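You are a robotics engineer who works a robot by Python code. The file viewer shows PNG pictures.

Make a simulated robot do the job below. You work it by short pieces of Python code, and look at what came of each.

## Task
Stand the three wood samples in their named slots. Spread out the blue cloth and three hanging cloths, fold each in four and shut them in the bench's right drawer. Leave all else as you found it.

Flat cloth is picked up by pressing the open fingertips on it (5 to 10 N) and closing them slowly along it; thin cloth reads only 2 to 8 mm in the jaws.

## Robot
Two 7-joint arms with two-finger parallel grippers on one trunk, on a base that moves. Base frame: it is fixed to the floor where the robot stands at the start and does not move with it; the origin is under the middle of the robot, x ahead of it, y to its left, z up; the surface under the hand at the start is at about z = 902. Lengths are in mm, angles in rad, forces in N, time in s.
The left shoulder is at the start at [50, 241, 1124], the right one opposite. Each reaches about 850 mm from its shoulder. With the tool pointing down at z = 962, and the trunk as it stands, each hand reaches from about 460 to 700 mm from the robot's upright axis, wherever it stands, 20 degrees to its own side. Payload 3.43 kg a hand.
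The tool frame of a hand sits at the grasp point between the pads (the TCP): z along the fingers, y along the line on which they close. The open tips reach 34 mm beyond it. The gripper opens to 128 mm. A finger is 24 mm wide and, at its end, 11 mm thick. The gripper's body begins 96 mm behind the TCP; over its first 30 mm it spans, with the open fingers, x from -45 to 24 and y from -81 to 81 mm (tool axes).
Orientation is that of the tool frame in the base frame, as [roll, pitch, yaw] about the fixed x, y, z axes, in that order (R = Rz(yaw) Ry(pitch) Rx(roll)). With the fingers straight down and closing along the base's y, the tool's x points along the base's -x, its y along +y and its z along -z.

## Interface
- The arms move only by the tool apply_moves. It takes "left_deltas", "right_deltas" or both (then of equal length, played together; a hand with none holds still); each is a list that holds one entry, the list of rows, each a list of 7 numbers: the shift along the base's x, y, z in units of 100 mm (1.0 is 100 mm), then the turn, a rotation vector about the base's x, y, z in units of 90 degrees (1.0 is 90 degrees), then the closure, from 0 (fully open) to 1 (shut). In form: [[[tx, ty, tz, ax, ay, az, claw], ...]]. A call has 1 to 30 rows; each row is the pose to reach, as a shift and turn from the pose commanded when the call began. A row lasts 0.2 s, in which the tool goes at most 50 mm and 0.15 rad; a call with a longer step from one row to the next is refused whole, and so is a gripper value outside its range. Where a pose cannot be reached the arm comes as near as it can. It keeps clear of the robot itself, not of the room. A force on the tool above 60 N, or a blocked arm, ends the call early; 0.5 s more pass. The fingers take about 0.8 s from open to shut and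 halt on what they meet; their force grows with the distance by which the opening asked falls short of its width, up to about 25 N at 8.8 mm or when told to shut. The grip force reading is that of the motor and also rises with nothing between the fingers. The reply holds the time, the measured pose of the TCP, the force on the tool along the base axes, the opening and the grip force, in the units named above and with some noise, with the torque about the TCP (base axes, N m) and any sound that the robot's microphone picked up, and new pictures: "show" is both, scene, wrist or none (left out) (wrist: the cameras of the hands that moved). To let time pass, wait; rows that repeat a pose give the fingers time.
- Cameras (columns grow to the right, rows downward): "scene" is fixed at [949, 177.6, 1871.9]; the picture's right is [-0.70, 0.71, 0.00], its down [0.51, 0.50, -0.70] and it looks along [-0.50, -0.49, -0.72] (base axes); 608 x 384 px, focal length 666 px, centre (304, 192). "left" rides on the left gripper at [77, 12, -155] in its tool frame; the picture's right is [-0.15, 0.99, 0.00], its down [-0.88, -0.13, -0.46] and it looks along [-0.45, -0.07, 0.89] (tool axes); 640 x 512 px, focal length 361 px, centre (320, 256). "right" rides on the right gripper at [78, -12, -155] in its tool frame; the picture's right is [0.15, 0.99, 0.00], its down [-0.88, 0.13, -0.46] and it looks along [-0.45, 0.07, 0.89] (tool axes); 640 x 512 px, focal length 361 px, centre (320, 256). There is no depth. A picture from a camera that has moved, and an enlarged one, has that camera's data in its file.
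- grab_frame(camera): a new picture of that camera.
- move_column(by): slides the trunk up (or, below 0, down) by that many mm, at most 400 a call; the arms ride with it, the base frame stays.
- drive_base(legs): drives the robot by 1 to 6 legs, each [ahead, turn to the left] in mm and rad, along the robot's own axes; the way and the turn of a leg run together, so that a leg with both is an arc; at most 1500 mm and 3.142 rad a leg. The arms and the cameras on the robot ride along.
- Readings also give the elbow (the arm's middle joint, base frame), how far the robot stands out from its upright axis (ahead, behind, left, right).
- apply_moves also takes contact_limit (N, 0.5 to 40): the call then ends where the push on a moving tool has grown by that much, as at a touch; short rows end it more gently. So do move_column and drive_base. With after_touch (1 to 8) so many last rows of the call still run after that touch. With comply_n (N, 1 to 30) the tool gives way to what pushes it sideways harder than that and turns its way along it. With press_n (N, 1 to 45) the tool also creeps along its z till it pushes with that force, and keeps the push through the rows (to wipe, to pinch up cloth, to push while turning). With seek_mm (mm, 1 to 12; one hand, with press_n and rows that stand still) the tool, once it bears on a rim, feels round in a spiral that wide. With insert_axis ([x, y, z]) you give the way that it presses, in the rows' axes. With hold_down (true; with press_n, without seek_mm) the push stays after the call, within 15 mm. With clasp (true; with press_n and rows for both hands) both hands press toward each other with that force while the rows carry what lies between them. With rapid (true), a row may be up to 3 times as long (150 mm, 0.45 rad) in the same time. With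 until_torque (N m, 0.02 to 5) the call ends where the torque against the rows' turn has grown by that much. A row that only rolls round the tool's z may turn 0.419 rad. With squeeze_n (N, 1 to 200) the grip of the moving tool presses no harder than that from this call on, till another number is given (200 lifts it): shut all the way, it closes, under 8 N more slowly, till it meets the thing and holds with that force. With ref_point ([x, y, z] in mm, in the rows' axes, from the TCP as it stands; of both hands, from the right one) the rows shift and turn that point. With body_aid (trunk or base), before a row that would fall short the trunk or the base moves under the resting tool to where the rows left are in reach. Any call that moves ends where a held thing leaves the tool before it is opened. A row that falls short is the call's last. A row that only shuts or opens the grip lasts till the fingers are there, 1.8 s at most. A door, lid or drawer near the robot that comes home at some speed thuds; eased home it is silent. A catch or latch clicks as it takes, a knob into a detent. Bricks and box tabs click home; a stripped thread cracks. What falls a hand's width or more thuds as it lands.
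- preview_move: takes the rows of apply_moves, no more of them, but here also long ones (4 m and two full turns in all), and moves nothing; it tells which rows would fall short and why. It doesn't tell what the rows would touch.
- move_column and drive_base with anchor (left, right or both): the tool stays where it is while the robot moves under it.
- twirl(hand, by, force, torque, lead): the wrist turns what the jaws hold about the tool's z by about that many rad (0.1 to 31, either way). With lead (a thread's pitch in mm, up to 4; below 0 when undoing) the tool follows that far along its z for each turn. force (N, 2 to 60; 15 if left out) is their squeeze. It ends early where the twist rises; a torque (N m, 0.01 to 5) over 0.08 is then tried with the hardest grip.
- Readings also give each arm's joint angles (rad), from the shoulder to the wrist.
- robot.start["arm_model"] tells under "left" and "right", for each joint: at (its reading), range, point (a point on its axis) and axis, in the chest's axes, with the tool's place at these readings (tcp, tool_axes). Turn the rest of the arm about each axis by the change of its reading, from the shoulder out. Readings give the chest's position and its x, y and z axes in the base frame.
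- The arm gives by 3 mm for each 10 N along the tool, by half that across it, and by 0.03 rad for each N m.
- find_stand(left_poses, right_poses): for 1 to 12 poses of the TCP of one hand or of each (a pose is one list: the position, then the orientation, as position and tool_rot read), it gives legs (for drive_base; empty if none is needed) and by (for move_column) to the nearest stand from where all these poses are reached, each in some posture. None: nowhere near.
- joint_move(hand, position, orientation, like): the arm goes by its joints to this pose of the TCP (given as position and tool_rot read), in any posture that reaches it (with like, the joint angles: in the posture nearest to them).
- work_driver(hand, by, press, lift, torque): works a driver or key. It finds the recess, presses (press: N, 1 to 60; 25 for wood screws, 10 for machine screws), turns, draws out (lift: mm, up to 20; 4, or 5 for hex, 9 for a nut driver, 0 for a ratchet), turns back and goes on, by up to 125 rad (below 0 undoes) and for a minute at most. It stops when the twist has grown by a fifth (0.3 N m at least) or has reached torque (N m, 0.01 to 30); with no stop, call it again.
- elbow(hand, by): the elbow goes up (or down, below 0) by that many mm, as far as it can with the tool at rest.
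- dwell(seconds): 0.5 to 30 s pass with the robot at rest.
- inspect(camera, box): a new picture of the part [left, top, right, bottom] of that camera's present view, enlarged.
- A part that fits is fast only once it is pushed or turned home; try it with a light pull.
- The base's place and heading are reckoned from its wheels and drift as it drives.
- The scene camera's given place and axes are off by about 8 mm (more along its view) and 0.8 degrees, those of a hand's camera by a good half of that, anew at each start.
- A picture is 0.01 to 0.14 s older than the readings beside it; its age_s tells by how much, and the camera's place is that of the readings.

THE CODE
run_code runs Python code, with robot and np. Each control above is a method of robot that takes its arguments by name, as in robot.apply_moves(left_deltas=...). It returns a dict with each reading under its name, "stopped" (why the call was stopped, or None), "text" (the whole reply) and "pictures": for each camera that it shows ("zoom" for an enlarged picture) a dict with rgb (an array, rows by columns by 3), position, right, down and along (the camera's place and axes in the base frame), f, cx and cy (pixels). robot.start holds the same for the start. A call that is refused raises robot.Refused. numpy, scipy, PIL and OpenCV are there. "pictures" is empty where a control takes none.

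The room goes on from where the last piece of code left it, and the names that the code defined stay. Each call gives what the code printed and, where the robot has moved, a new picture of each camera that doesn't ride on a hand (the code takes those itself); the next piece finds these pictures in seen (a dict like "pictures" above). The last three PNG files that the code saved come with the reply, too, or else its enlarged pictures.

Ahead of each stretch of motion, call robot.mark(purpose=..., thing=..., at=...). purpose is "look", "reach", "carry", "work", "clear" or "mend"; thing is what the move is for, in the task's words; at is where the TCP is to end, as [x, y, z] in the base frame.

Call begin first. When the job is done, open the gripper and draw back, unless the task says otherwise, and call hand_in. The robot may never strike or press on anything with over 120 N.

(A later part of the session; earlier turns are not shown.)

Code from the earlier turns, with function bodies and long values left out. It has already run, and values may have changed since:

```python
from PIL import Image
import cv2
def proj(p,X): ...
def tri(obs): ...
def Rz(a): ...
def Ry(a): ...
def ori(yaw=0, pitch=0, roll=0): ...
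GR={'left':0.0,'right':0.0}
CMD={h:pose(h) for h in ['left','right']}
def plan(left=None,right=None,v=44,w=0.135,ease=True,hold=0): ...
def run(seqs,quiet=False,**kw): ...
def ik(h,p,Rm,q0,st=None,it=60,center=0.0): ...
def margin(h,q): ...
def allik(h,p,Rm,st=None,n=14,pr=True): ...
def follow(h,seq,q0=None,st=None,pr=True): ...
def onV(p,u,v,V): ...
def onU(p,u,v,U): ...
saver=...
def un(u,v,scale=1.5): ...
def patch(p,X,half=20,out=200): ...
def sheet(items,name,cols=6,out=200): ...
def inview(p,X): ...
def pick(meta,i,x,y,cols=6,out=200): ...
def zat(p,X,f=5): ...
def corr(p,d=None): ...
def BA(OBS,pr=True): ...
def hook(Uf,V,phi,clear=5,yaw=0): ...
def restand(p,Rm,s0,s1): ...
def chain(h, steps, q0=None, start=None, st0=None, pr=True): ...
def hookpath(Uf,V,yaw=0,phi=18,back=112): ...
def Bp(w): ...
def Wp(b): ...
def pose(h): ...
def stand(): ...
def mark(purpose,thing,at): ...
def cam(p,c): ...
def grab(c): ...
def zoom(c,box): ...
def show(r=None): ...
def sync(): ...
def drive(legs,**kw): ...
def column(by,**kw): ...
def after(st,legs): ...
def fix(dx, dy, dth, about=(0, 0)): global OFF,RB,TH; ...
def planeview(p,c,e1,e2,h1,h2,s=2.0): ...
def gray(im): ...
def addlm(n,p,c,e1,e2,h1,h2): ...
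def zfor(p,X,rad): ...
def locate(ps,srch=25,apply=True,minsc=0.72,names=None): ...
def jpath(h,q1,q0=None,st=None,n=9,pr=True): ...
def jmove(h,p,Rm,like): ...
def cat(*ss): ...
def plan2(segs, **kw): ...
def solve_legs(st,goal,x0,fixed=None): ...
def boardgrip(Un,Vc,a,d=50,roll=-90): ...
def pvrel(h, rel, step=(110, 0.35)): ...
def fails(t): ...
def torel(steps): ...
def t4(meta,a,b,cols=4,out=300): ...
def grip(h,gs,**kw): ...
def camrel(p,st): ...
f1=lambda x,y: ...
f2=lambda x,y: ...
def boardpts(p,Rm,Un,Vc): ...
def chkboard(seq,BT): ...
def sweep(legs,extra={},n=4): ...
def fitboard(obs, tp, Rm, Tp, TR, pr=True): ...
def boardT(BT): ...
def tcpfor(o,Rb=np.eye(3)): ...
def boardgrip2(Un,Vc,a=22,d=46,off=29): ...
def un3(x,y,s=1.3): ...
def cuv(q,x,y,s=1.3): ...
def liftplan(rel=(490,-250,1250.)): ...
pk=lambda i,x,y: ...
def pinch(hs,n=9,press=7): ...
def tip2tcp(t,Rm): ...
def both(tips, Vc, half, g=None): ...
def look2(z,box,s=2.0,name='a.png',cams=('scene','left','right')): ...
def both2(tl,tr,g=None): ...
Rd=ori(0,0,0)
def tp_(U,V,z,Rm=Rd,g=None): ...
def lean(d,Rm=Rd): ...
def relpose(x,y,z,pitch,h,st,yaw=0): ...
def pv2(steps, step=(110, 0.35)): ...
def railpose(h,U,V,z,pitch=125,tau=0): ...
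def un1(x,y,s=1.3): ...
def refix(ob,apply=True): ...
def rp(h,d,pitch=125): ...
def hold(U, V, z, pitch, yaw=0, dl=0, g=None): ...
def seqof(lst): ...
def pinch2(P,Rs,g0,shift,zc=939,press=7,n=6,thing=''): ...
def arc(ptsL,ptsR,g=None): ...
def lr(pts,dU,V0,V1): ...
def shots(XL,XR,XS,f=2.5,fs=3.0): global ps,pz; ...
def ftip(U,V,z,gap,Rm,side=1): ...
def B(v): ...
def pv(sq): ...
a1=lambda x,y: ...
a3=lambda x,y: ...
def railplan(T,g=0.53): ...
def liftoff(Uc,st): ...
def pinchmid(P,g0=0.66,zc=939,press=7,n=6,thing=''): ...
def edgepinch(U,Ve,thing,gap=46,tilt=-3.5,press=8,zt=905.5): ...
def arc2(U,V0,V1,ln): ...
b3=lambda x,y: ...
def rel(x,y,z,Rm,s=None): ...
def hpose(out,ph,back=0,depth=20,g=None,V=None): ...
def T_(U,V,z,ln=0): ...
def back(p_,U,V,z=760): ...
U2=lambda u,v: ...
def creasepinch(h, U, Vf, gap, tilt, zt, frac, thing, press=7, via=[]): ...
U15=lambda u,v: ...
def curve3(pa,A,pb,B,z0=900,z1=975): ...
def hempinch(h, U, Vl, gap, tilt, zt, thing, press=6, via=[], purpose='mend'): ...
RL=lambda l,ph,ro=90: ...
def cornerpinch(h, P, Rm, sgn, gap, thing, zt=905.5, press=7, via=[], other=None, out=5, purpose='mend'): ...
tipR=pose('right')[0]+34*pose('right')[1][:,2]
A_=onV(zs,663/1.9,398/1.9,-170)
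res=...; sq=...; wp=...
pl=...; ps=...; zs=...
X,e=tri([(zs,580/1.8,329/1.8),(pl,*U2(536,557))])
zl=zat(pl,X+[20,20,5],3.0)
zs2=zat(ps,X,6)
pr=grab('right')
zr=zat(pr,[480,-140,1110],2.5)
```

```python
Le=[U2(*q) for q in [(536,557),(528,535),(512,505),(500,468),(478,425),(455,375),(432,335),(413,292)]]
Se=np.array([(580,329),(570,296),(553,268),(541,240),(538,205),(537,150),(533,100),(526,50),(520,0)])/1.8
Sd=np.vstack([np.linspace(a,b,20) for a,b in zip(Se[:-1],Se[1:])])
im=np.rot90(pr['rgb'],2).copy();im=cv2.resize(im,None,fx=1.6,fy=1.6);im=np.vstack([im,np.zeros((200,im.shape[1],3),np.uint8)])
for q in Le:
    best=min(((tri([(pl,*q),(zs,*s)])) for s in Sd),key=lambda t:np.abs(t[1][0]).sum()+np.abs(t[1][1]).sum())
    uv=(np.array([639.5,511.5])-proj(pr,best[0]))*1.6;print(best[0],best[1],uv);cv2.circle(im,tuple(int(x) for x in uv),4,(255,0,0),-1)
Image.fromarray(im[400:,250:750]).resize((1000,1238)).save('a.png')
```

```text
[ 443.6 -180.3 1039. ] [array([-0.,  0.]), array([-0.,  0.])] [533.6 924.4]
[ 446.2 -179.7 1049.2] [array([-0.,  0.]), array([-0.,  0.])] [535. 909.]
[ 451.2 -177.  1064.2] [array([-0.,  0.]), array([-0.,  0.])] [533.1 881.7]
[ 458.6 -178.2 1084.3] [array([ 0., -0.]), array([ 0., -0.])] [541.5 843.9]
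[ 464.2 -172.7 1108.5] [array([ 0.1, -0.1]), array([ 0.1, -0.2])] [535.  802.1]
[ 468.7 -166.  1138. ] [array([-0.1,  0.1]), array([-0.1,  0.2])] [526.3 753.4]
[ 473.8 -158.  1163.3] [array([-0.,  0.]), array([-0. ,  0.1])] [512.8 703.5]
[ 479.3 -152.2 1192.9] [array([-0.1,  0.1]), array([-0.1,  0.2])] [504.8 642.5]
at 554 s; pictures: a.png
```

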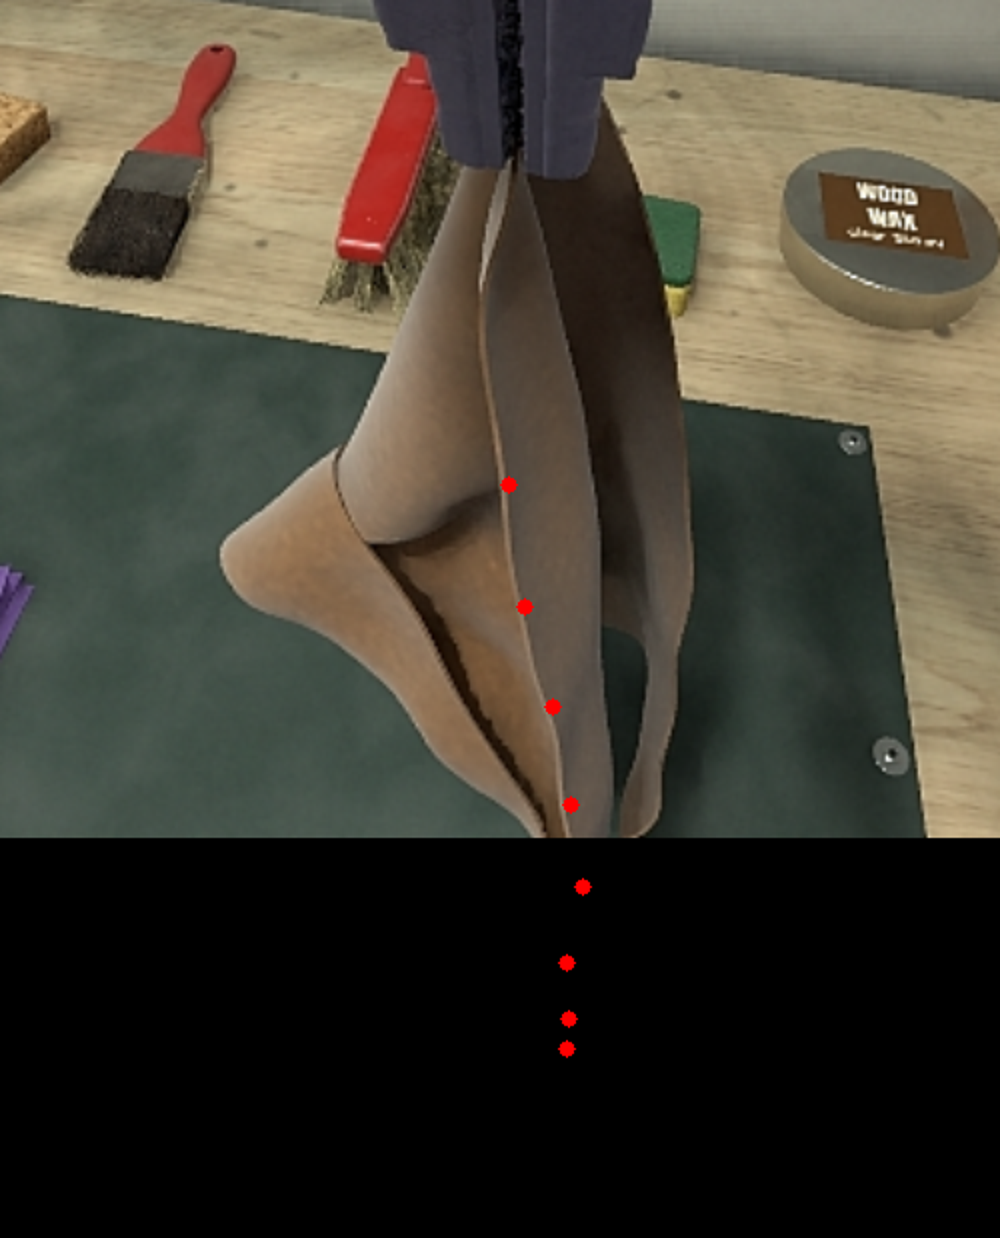

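```python
Sb=np.array([(552,350),(520,343),(485,340),(455,346),(432,358),(415,373),(404,362),(390,353),(362,364),(350,395)])/1.8
Sd=np.vstack([np.linspace(a,b,15) for a,b in zip(Sb[:-1],Sb[1:])])
for q in [(700,402),(660,424),(620,431),(585,414),(550,375),(512,322)]:
    c=sorted(((tri([(zl,*U2(*q)),(zs2,*s)])) for s in Sd),key=lambda t:np.abs(t[1][0]).sum()+np.abs(t[1][1]).sum())
    print(q,[ (np.round(t[0]).tolist(),round(float(np.abs(t[1][0]).sum()),1)) for t in c[:4]])
for q in [(605,432),(628,520),(622,556),(570,620)]:
    print(q,tri([(zl,*U2(*q)),(zr,*U2(770,812))]),tri([(zl,*U2(*q)),(zs2,418/1.8,385/1.8)]))
```

```text
(700, 402) [([444.0, -181.0, 1039.0], 4.1), ([445.0, -181.0, 1039.0], 4.1), ([445.0, -181.0, 1039.0], 4.1), ([445.0, -181.0, 1039.0], 4.1)]
(660, 424) [([462.0, -185.0, 1039.0], 0.2), ([462.0, -185.0, 1039.0], 0.4), ([462.0, -185.0, 1039.0], 0.7), ([462.0, -185.0, 1039.0], 0.9)]
(620, 431) [([475.0, -186.0, 1041.0], 0.3), ([475.0, -186.0, 1041.0], 0.7), ([475.0, -186.0, 1040.0], 1.4), ([475.0, -186.0, 1041.0], 1.8)]
(585, 414) [([478.0, -181.0, 1044.0], 0.5), ([478.0, -181.0, 1044.0], 0.5), ([478.0, -182.0, 1044.0], 1.4), ([478.0, -181.0, 1044.0], 1.6)]
(550, 375) [([479.0, -177.0, 1051.0], 0.1), ([479.0, -177.0, 1051.0], 0.9), ([480.0, -177.0, 1051.0], 1.1), ([479.0, -177.0, 1051.0], 1.9)]
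(512, 322) [([473.0, -168.0, 1058.0], 0.0), ([475.0, -169.0, 1059.0], 0.0), ([475.0, -169.0, 1059.0], 0.2), ([479.0, -171.0, 1060.0], 0.2)]
(605, 432) (array([ 490.3, -194. , 1042.6]), [array([-5.8,  0.2]), array([3.8, 3.6])]) (array([ 467.9, -179.2, 1040.1]), [array([-1.5,  2. ]), array([-0.3,  2. ])])
(628, 520) (array([ 495.3, -197. , 1028.5]), [array([ 0.7, -0. ]), array([-0.5, -0.4])]) (array([ 466.3, -183.5, 1029.5]), [array([-11.6,  15.6]), array([-2.2, 15.8])])
(622, 556) (array([ 498. , -197.1, 1023. ]), [array([-1.4,  0. ]), array([0.9, 0.9])]) (array([ 466.4, -183.6, 1026.1]), [array([-17.5,  23.7]), array([-2.9, 23.8])])
(570, 620) (array([ 504.3, -194.1, 1013.8]), [array([-18.2,   0.7]), array([11.2, 10.1])]) (array([ 468.5, -179.3, 1022.4]), [array([-33.1,  45. ]), array([-3.6, 44.4])])
at 554 s; pictures: none, as the robot has not moved
```

```python
sync()
for yaw in (-22,-26,-30):
    Rm=ori(yaw,85,0);T=np.array([469,-184.5,1055.]);g=1-32/128
    wp=[tp_(*(T-45*Rm[:,2]),Rm,g),tp_(*T,Rm,g)]
    sq=plan(left=wp,v=20);sq['left']+=[(*sq['left'][-1][:2],1.0)]*2;res=pv(sq);print(yaw,res)
    if 'every' in res[1]: break
if 'every' in res[1]:
    mark('mend','brown cloth',wp[-1][0]);r=run(sq)
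    pl=grab('left');ps=grab('scene')
    zs=zat(ps,T,4.5);zl=zat(pl,T,2.5)
    saver(zs,'a.png',0,1.8);saver(zl,'b.png',2,1.6)
```

```text
-22 (8, 'every row is in reach')
left p [ 437.7 -173.1 1057.9] z [0.923, -0.376, -0.086] y [0.377, 0.926, -0.001] F [-1.7 -0.3 -0.5] w 2.0 gf 25.3 
    q [0.61, 0.47, -1.18, 2.15, -0.51, -1.04, 1.16] elb [ 147.6  196.8 1002. ]
right p [ 491.4 -147.1 1287.9] z [0.505, 0.009, -0.863] y [-0.008, 1.0, 0.006] F [ 0.3 -1.  -1.8] w 2.0 gf 14.2 
    q [2.24, 0.06, -1.71, 1.15, 1.76, -1.51, 1.08] elb [ 231.  -405.5 1423. ]
stand [ -68.1 -169.6    0.6 1232.3] out [590.0, 280.0, 430.0, 300.0] t 556.7
at 557 s; pictures: scene, a.png, b.png
```

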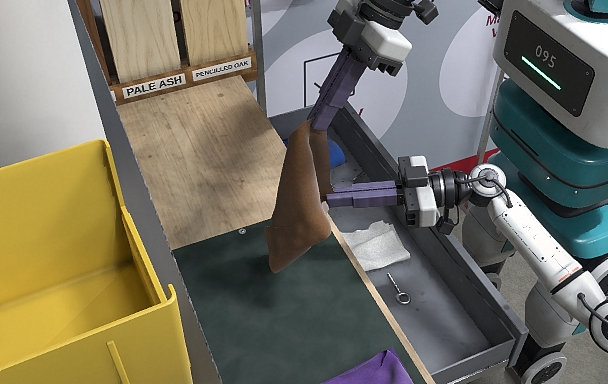

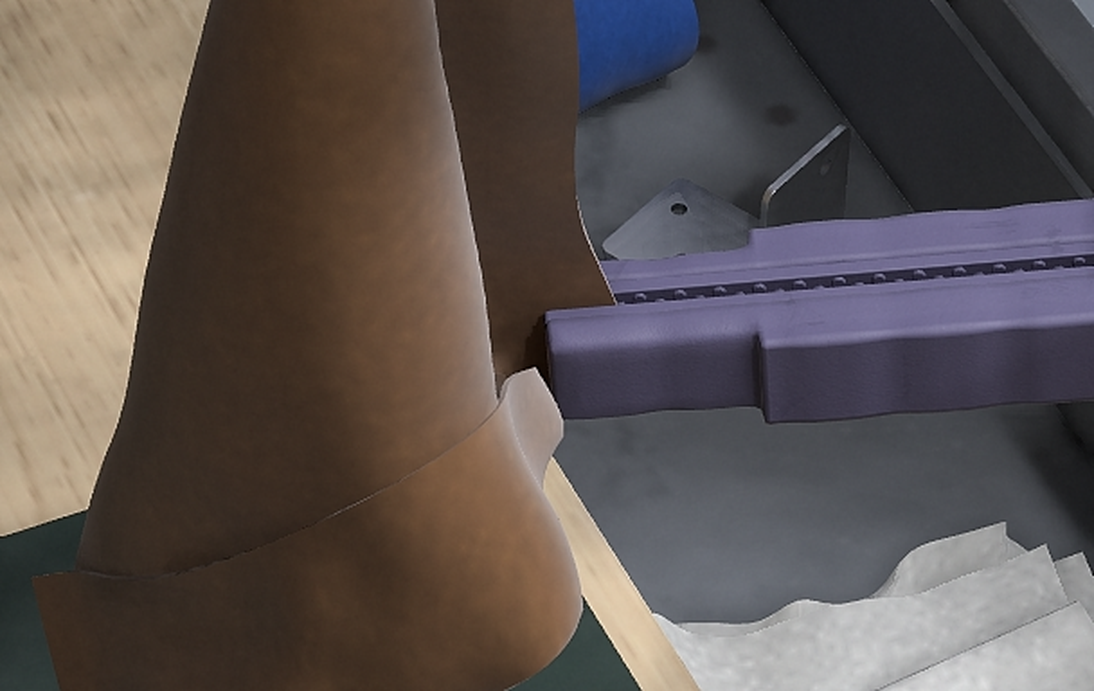

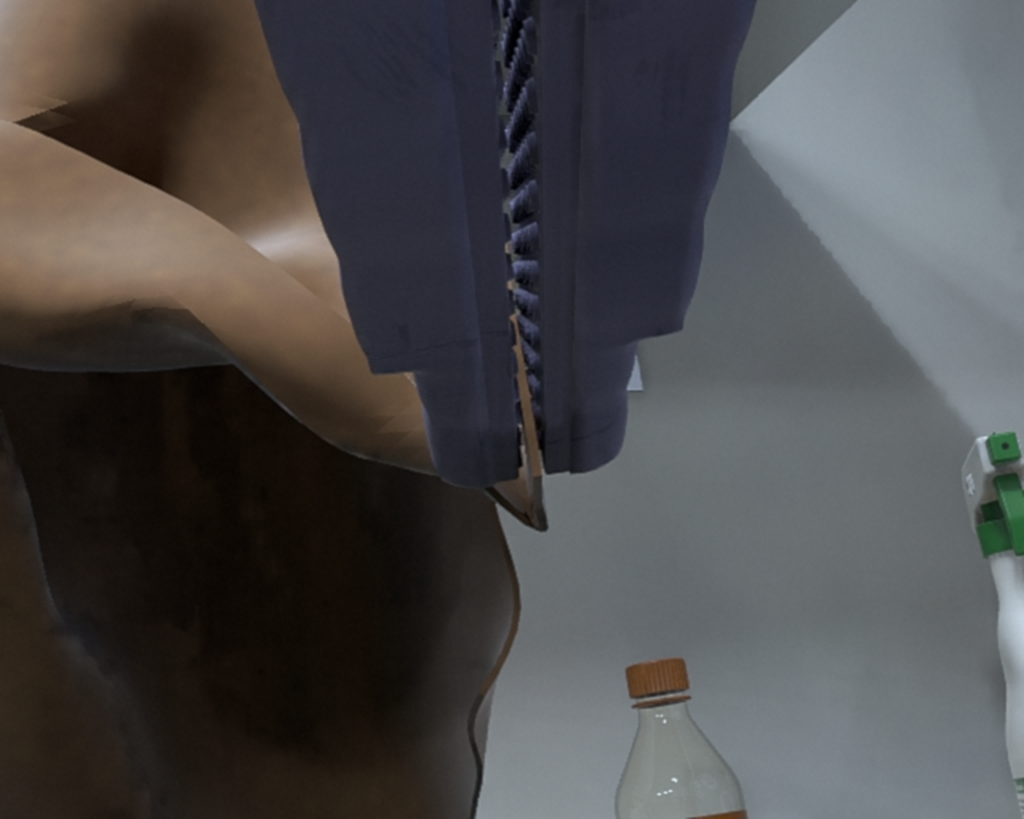

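```python
sync()
def tips(h): return pose(h)[0]+34*pose(h)[1][:,2]
def spreadwp(mid,az,el,dist,ph,rl,rph):
    e=np.array([np.cos(np.radians(el))*np.cos(np.radians(az)),np.cos(np.radians(el))*np.sin(np.radians(az)),np.sin(np.radians(el))])
    Rl=Ry(-np.radians(ph))@Rz(np.radians(az-180))@ori(0,-el,0)
    Rr=Ry(-np.radians(rph))@Rz(np.radians(az-180))@ori(0,-rl,0)
    mid=np.array(mid,float)
    return tp_(*(mid+e*dist/2),Rl,1.0),tp_(*(mid-e*dist/2),Rr,1.0)
for rl in (30,20,10):
  W_=[spreadwp((492,-170,1170),150,-62,200,6,rl*0.3,30),spreadwp((485,-172,1200),125,-38,198,14,rl*0.6,30),spreadwp((470,-172,1215),103,-15,200,24,rl*0.85,30),spreadwp((455,-170,1218),90,0,204,30,rl,30)]
  sq=plan(left=[w[0] for w in W_],right=[w[1] for w in W_],v=26,w=0.11);res=pv(sq)
  d=[np.linalg.norm((a[0]+34*a[1][:,2])-(b[0]+34*b[1][:,2])) for a,b in zip(sq['left'],sq['right'])]
  print(rl,res,np.round(d))
```

```text
30 (18, 'every row is in reach') [206. 200. 196. 193. 189. 186. 185. 185. 188. 192. 197. 199. 200. 200. 200. 201. 203. 204.]
20 (18, 'every row is in reach') [206. 200. 196. 193. 189. 186. 185. 185. 188. 192. 197. 199. 200. 200. 200. 201. 203. 204.]
10 (18, 'every row is in reach') [207. 200. 196. 193. 189. 186. 185. 185. 188. 192. 197. 199. 200. 200. 200. 201. 203. 204.]
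at 558 s; pictures: scene
```

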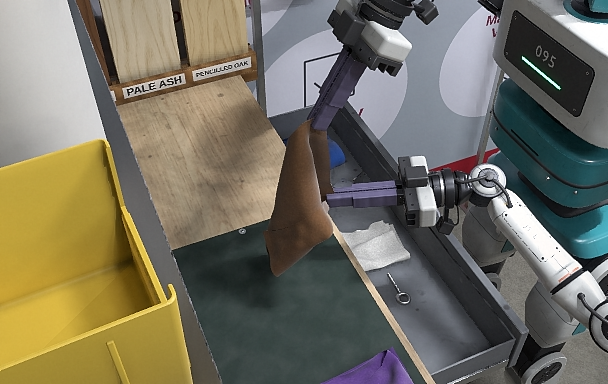

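```python
rl=30
W_=[spreadwp((492,-170,1170),150,-62,200,6,rl*0.3,30),spreadwp((485,-172,1200),125,-38,198,14,rl*0.6,30),spreadwp((470,-172,1215),103,-15,200,24,rl*0.85,30),spreadwp((455,-170,1218),90,0,204,30,rl,30)]
sq=plan(left=[w[0] for w in W_],right=[w[1] for w in W_],v=26,w=0.11)
mark('mend','brown cloth',W_[-1][1][0]);r=run(sq)
pl=grab('left');pr=grab('right');ps=grab('scene')
zs=zat(ps,[460,-170,1080],2.0)
saver(zs,'a.png',0,1.8);saver(pl,'b.png',1,1.3);saver(pr,'c.png',1,1.3)
```

```text
left p [ 437.4  -67.6 1248.1] z [0.502, 0.006, -0.865] y [0.865, 0.0, 0.502] F [-1.5 -1.7 -1.3] w 2.0 gf 25.1 
    q [1.93, 0.47, -1.3, 1.72, 1.45, -1.79, -0.36] elb [ 243.8  198.8 1338. ]
right p [ 440.5 -288.9 1243.4] z [0.426, 0.507, -0.75] y [0.87, -0.001, 0.493] F [-0.9 -4.1 -2.1] w 2.0 gf 14.8 
    q [2.15, 0.9, -1.69, 1.84, 1.93, -1.08, 2.42] elb [ 162.9 -638.6 1344. ]
stand [ -68.1 -169.6    0.6 1232. ] out [530.0, 280.0, 430.0, 540.0] t 562.1
at 563 s; pictures: scene, a.png, b.png, c.png
```

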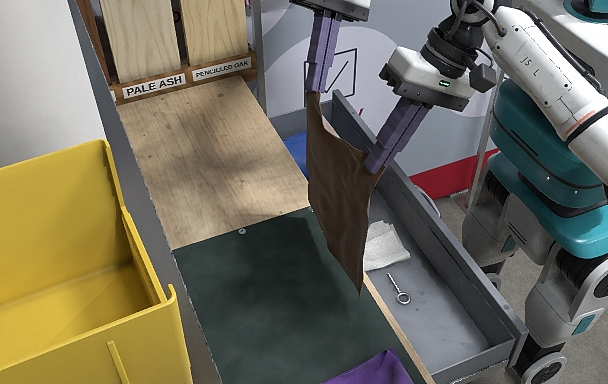

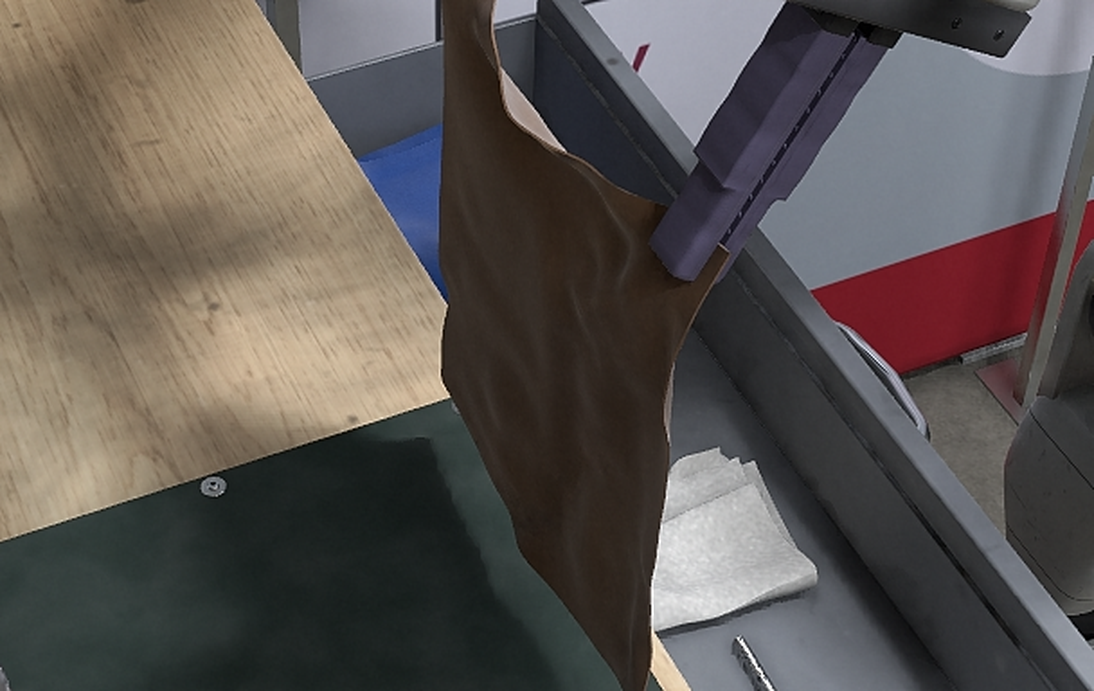

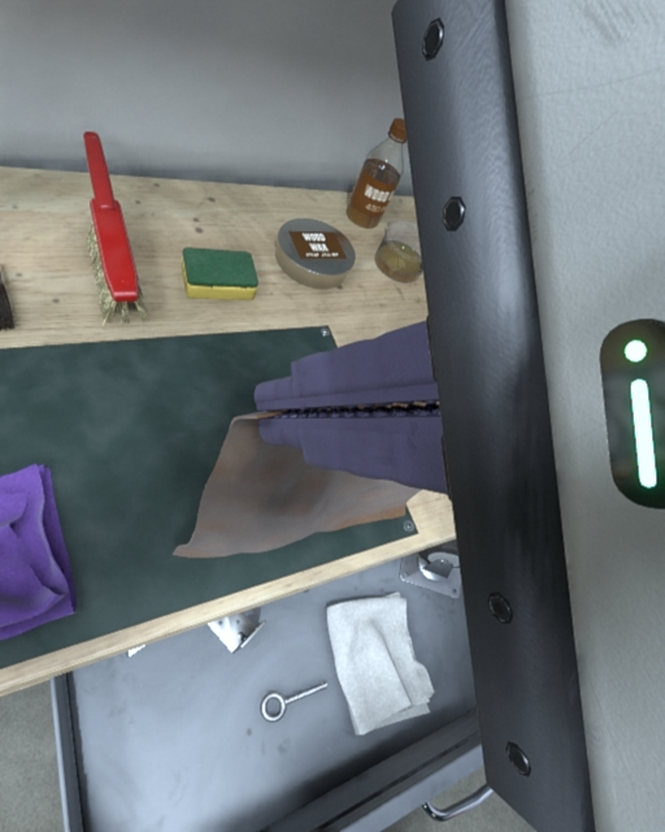

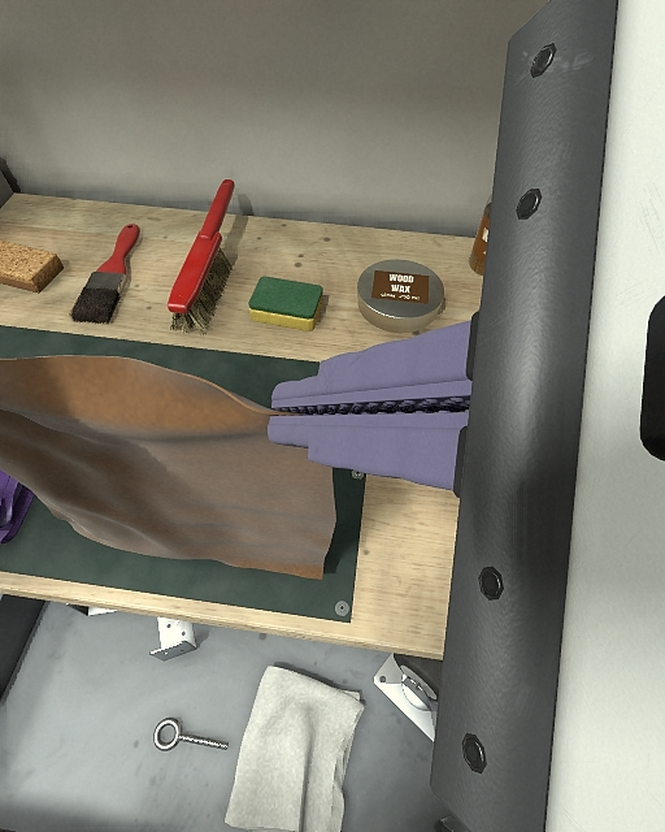

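```python
sync();Vc=-232
def two(U,z,ph,dist=205,rl=30,V=None): return spreadwp((U,Vc if V is None else V,z),90,0,dist,ph,rl,ph)
W_=[two(412,1200,30,V=-205),two(400,1160,28),two(452,1152,28),two(516,1104,28),two(600,1024,30),two(664,966,32)]
sq=plan(left=[w[0] for w in W_],right=[w[1] for w in W_],v=28,w=0.11);res=pv(sq);print(res)
if 'every' in res[1]:
    mark('mend','brown cloth',W_[-1][1][0]);r=run(sq)
    ps_=look2(905,(400,720,-390,-80),1.8)
    saver(zat(grab('scene'),[550,-230,920],2.5),'b.png',0,1.8)
```

```text
(18, 'every row is in reach')
left p [ 645.8 -129.3  994.5] z [0.527, -0.006, -0.85] y [0.85, 0.004, 0.527] F [-2.1 -3.2  0.7] w 2.0 gf 24.8 
    q [1.5, 0.02, -1.58, 0.79, 1.12, -1.12, -0.71] elb [ 290.6   63.4 1211. ]
right p [ 648.2 -351.1  991.1] z [0.459, 0.498, -0.736] y [0.848, 0.003, 0.53] F [-1.5 -4.  -2.4] w 2.0 gf 14.1 
    q [1.49, 0.58, -1.67, 0.95, 2.03, -0.78, 1.58] elb [ 257.4 -559.8 1209. ]
stand [ -68.1 -169.6    0.6 1232.3] out [740.0, 280.0, 300.0, 450.0] t 568.2
at 568 s; pictures: scene, a.png, b.png
```

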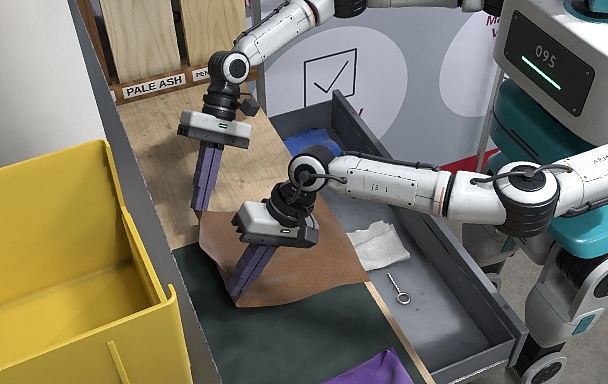

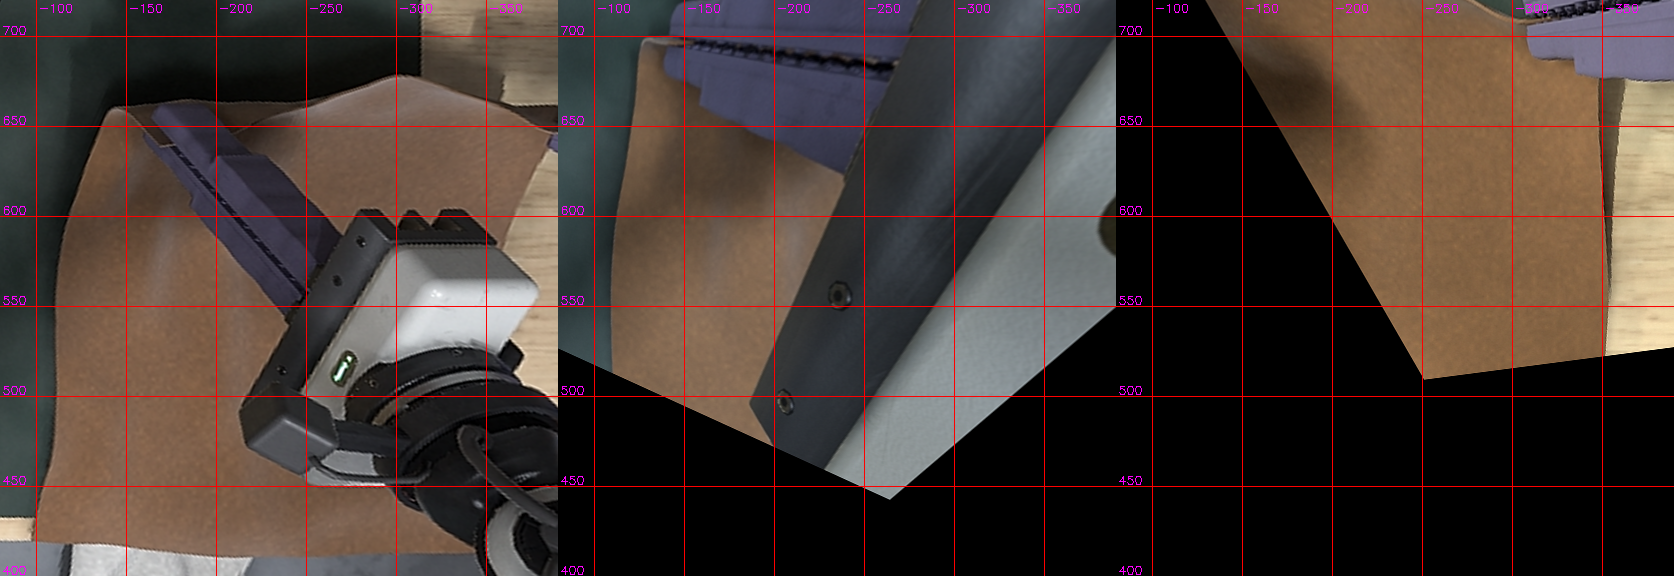

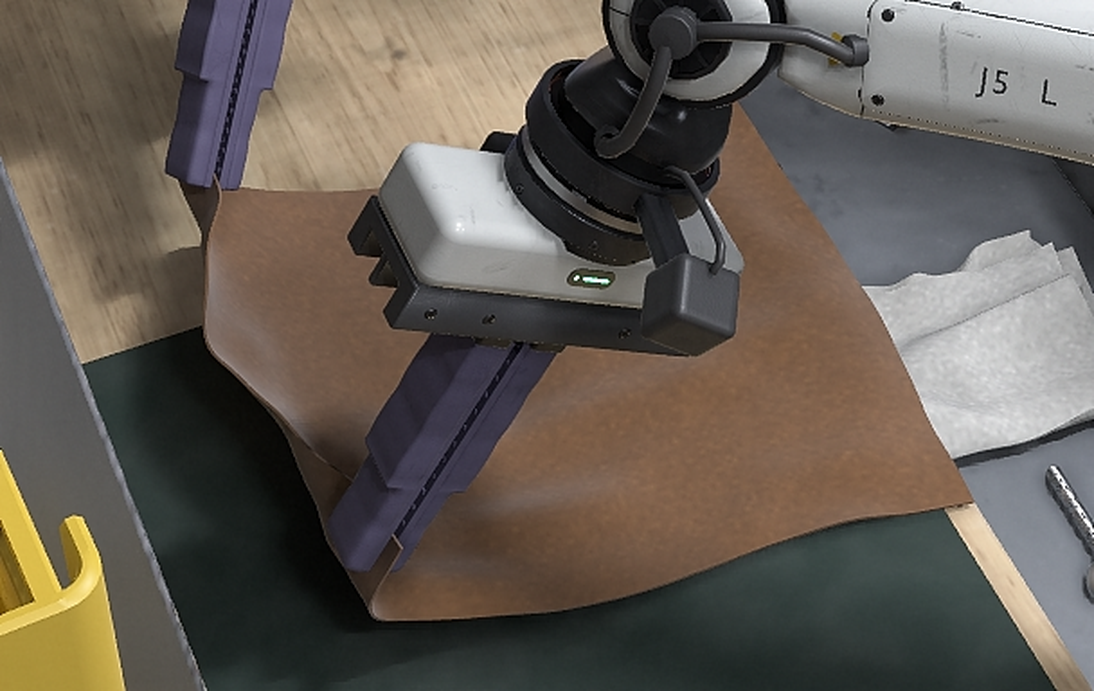

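```python
sync()
A1=[two(694,956,34)]
A2=[two(655,990,30),two(595,1008,28),two(535,988,32),two(498,955,38)]
sq=plan2([(dict(left=[w[0] for w in A1],right=[w[1] for w in A1]),dict(v=16)),(dict(left=[w[0] for w in A2],right=[w[1] for w in A2]),dict(v=22,w=0.11))]);res=pv(sq);print(res)
if 'every' in res[1]:
    mark('mend','brown cloth',A2[-1][1][0]);r=run(sq)
    ps_=look2(905,(400,640,-390,-80),1.8)
    saver(zat(grab('scene'),[520,-230,920],2.8),'b.png',0,1.8)
    Image.fromarray(np.hstack([np.rot90(ps_['left']['rgb'],1),np.rot90(ps_['right']['rgb'],1)])).save('c.png')
```

```text
(14, 'every row is in reach')
left p [ 477.2 -129.3  982. ] z [0.62, 0.002, -0.785] y [0.785, -0.001, 0.62] F [-2.2 -2.1  0.7] w 2.0 gf 24.9 
    q [1.52, 0.34, -1.72, 1.8, 0.81, -1.38, 0.01] elb [ 277.1  161.5 1215. ]
right p [ 480.2 -352.2  978.7] z [0.536, 0.501, -0.68] y [0.786, -0.001, 0.619] F [-0.4 -2.7 -1.2] w 2.0 gf 14.6 
    q [1.67, 1.07, -2.0, 1.91, 1.3, -0.42, 2.39] elb [ 153.5 -671.5 1240. ]
stand [ -68.1 -169.6    0.6 1232.4] out [580.0, 280.0, 380.0, 570.0] t 571.6
at 572 s; pictures: scene, a.png, b.png, c.png
```

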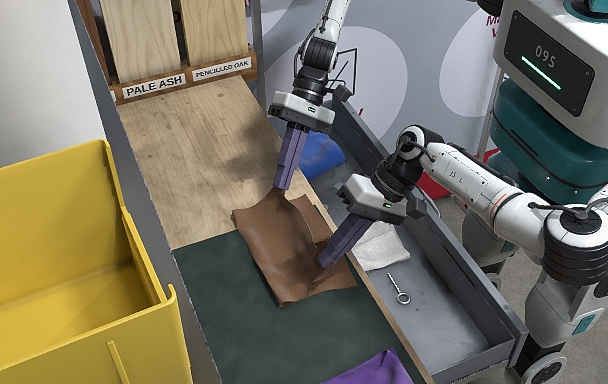

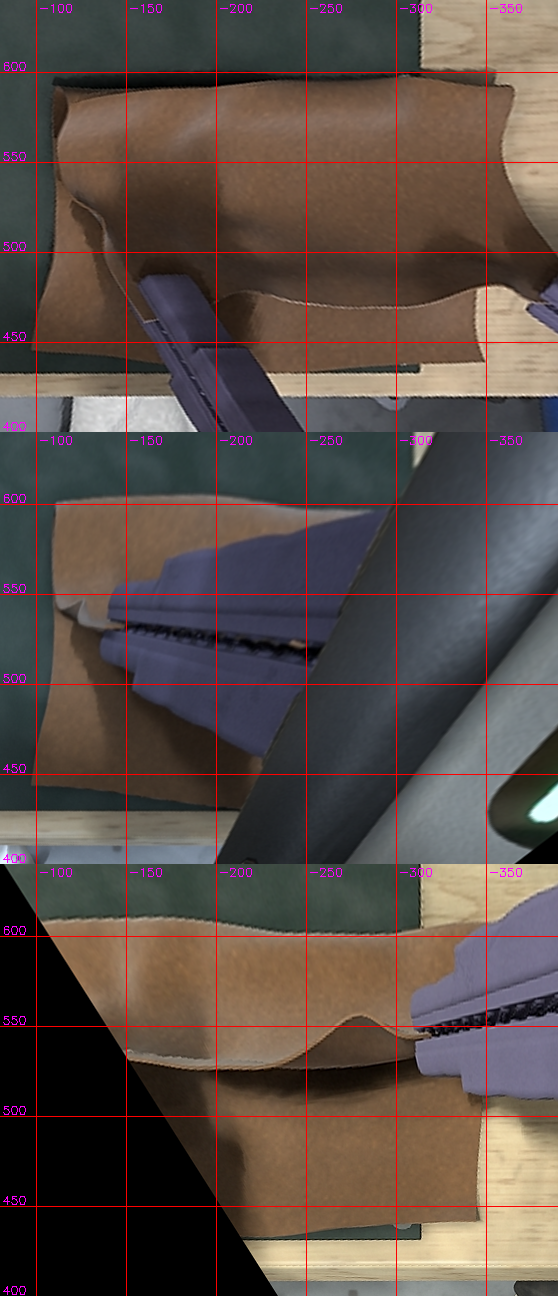

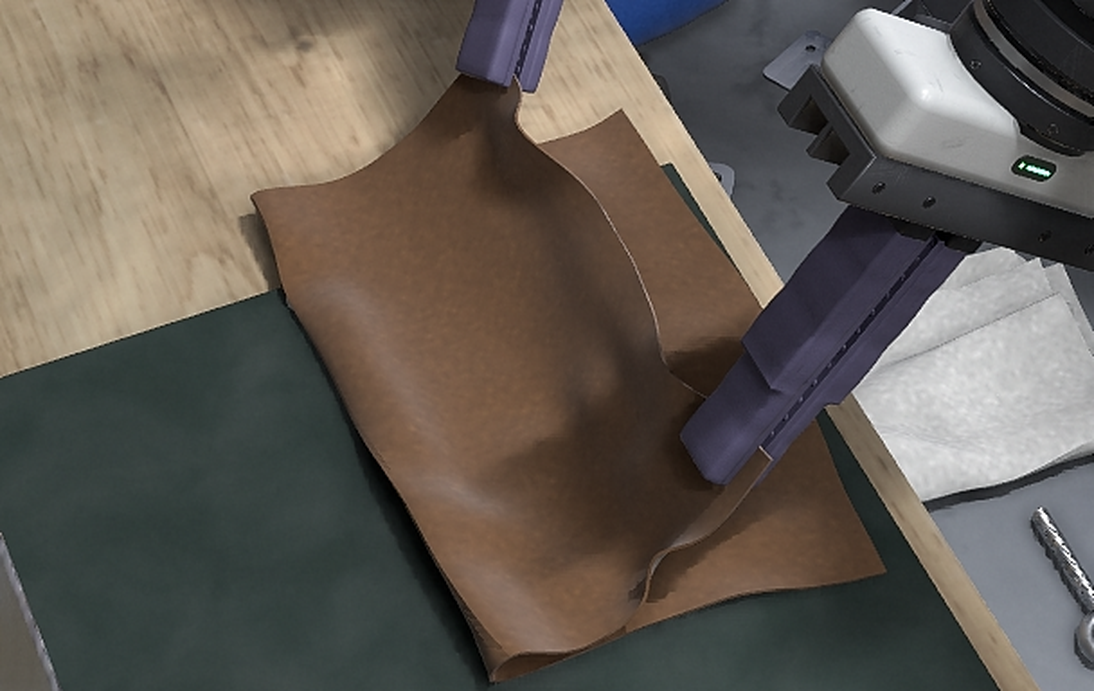

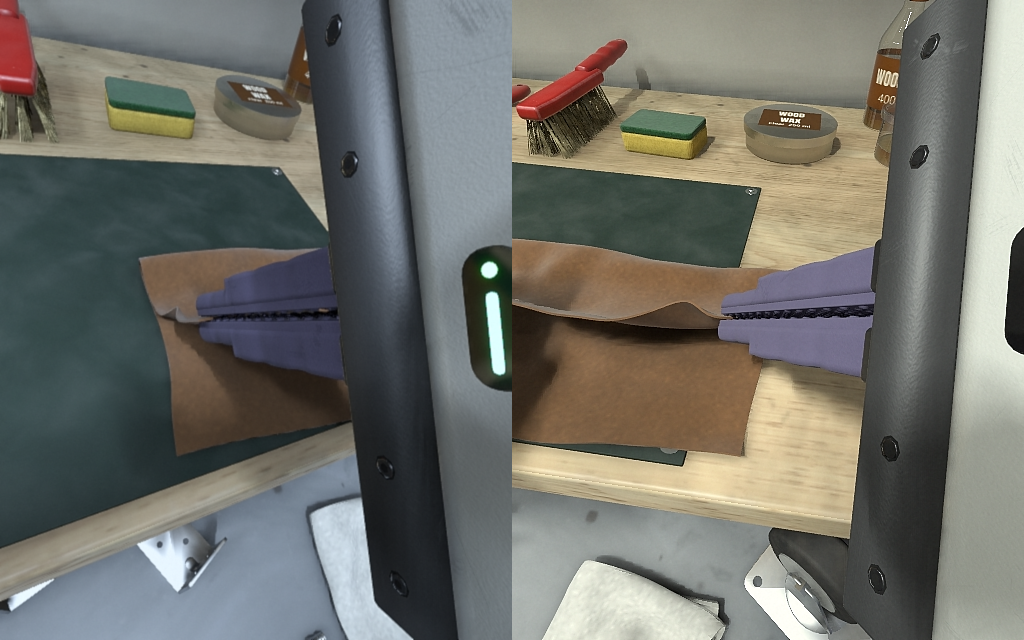

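```python
sync()
wl,wr=spreadwp((463,-220.5,920),90,0,207,42,25,42)
s1=plan(left=[wl],right=[wr],v=16)
g1=1-30/128
keep=dict(CMD),dict(GR);wp={}
for h in CMD:
    p0,R0,_=s1[h][-1];sh=13*R0[:,1]
    s1[h]+=[(p0+sh*0.4,R0,0.86),(p0+sh,R0,g1),(p0+sh,R0,g1)]
    CMD[h]=(p0+sh,R0);GR[h]=g1
    wp[h]=[(p0+sh-22*R0[:,2]+[0,0,6],R0,g1)]
wp['left']+=[tp_(440,-95,990,ori(0,28,90),g1),tp_(440,-40,1030,ori(0,15,75),0.6)]
wp['right']+=[tp_(440,-325,990,ori(0,28,70),g1),tp_(450,-300,1030,ori(0,15,40),0.62)]
s2=plan(**wp,v=30,w=0.14)
CMD.update(keep[0]);GR.update(keep[1])
sq=cat(s1,s2);res=pv(sq);print(res)
if 'every' in res[1]:
    mark('mend','brown cloth',wr[0]);r=run(sq)
    ps_=look2(907,(400,640,-390,-80),1.8)
    saver(zat(grab('scene'),[520,-230,920],2.8),'b.png',0,1.8)
```

```text
(19, 'every row is in reach')
left p [ 431.4  -40.3 1062.9] z [0.26, -0.001, -0.966] y [0.933, 0.257, 0.251] F [-0.9 -2.7 -3.1] w 52.0 gf 0.0 
    q [1.65, 0.59, -1.48, 1.8, 1.42, -1.59, -0.12] elb [ 245.6  231.8 1254. ]
right p [ 441.  -299.5 1062.6] z [0.261, 0.001, -0.965] y [0.619, 0.767, 0.168] F [ 0.3 -1.3 -2.5] w 47.3 gf 0.3 
    q [1.79, 0.61, -1.66, 1.79, 1.51, -1.47, 1.89] elb [ 246.2 -569.6 1288. ]
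stand [ -68.1 -169.6    0.6 1232.3] out [550.0, 280.0, 460.0, 460.0] t 576.4
at 576 s; pictures: scene, a.png, b.png
```

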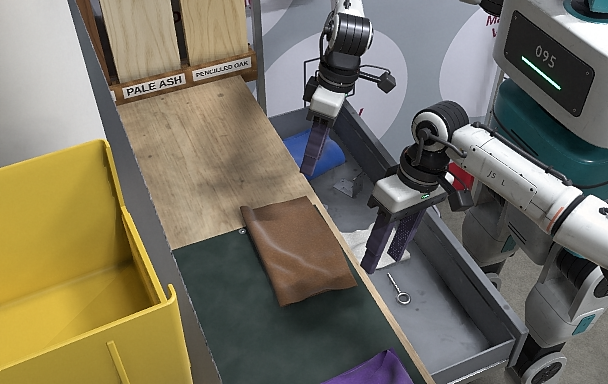

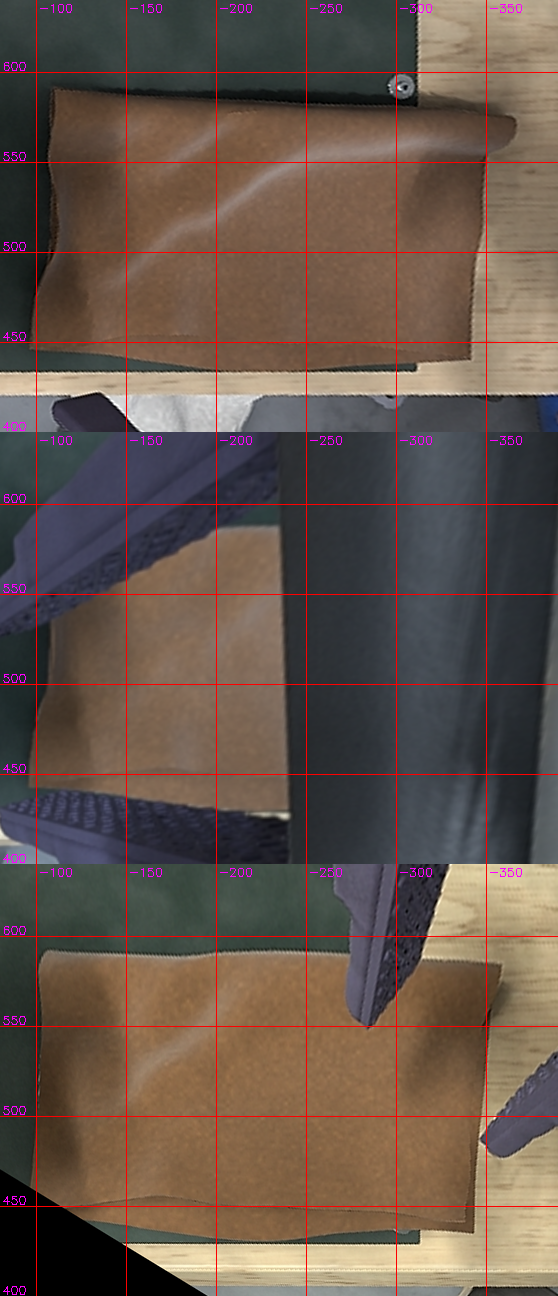

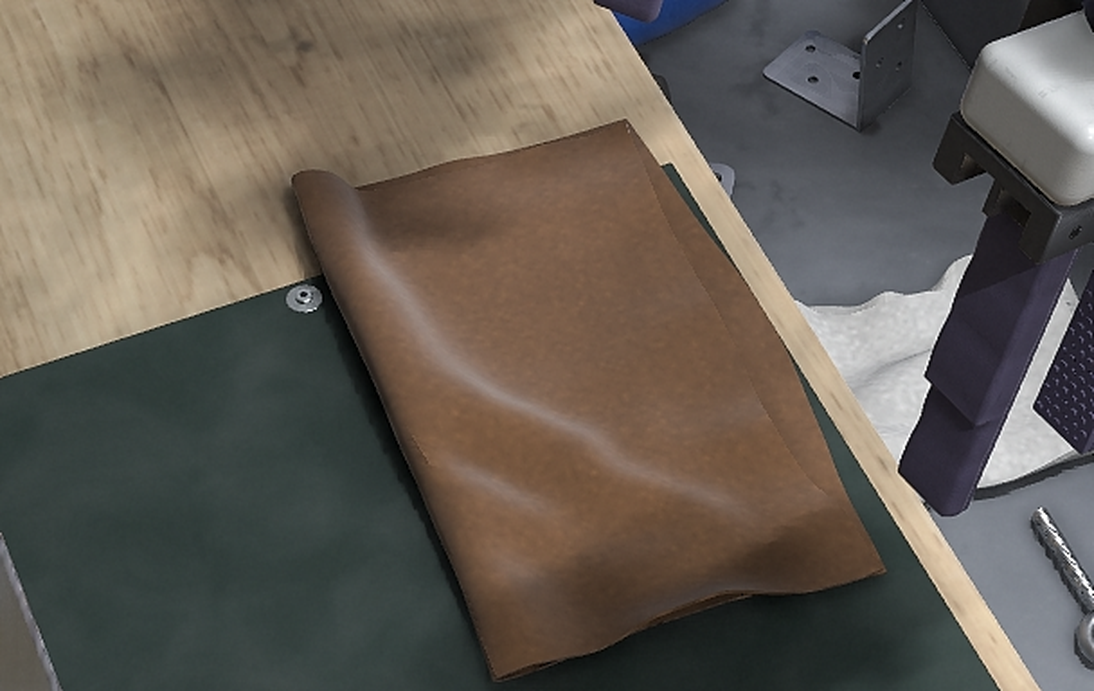

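```python
sync()
def edgepinch2(h,U,Ve,thing,gap=46,tilt=-3.5,press=8,zt=905.5,via=[],other={},purpose='mend',ph=0):
    Rl=lean(tilt,ori(0,ph,0));g0=1-gap/128;Vc_=Ve+4-gap/2
    sq=plan(**{h:via+[tp_(U,Vc_,zt+40,Rl,g0),tp_(U,Vc_,zt+3.5,Rl,g0)]},**other,v=30,w=0.14);res=pv(sq)
    if 'every' not in res[1]: print(res);return
    mark(purpose,thing,tip2tcp([U,Vc_,zt],Rl))
    r=run(sq,quiet=True)
    if r['stopped']: show(r);return r
    shift=np.array([0,-(gap-6)/2,0]);n=5
    return run({h:[(CMD[h][0],CMD[h][1],g0)]*3+[(CMD[h][0]+shift*k/n,CMD[h][1],g0+(1-g0)*k/n if k<n else 1.0) for k in range(1,n+1)]+[(CMD[h][0]+shift,CMD[h][1],1.0)]*2},press_n=press)
r=edgepinch2('right',513,-103,'brown cloth',gap=44,tilt=-3,ph=1.5,via=[tp_(485,-190,1000,ori(0,8,15),0.65)],other=dict(left=[tp_(455,70,1035,ori(0,8,35),0.55),tp_(480,150,1020,Rd,0.52)]))
pr=grab('right');saver(zat(pr,[513,-150,915],1.6),'a.png',2,1.5);saver(zat(grab('scene'),[515,-180,920],3.5),'b.png',0,1.8)
```

```text
left p [ 479.2  149.8 1053.7] z [0.002, -0.004, -1.0] y [-0.003, 1.0, -0.004] F [-2.  -3.6 -0.1] w 60.9 gf 0.1 
    q [1.62, 0.78, -1.46, 1.31, 1.57, -1.71, 0.52] elb [ 211.4  279.5 1246. ]
right p [ 511.9 -135.1  939.2] z [0.024, -0.049, -0.999] y [0.002, 0.999, -0.049] F [-0.3  3.   7.8] w 3.1 gf 7.1 
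    q [1.49, -0.21, -1.68, 0.56, 1.56, -1.48, 0.8] elb [ 282.3 -321.3 1207. ]
stand [ -68.2 -169.5    0.6 1232.3] out [620.0, 280.0, 510.0, 300.0] t 581.1
at 581 s; pictures: scene, a.png, b.png
```

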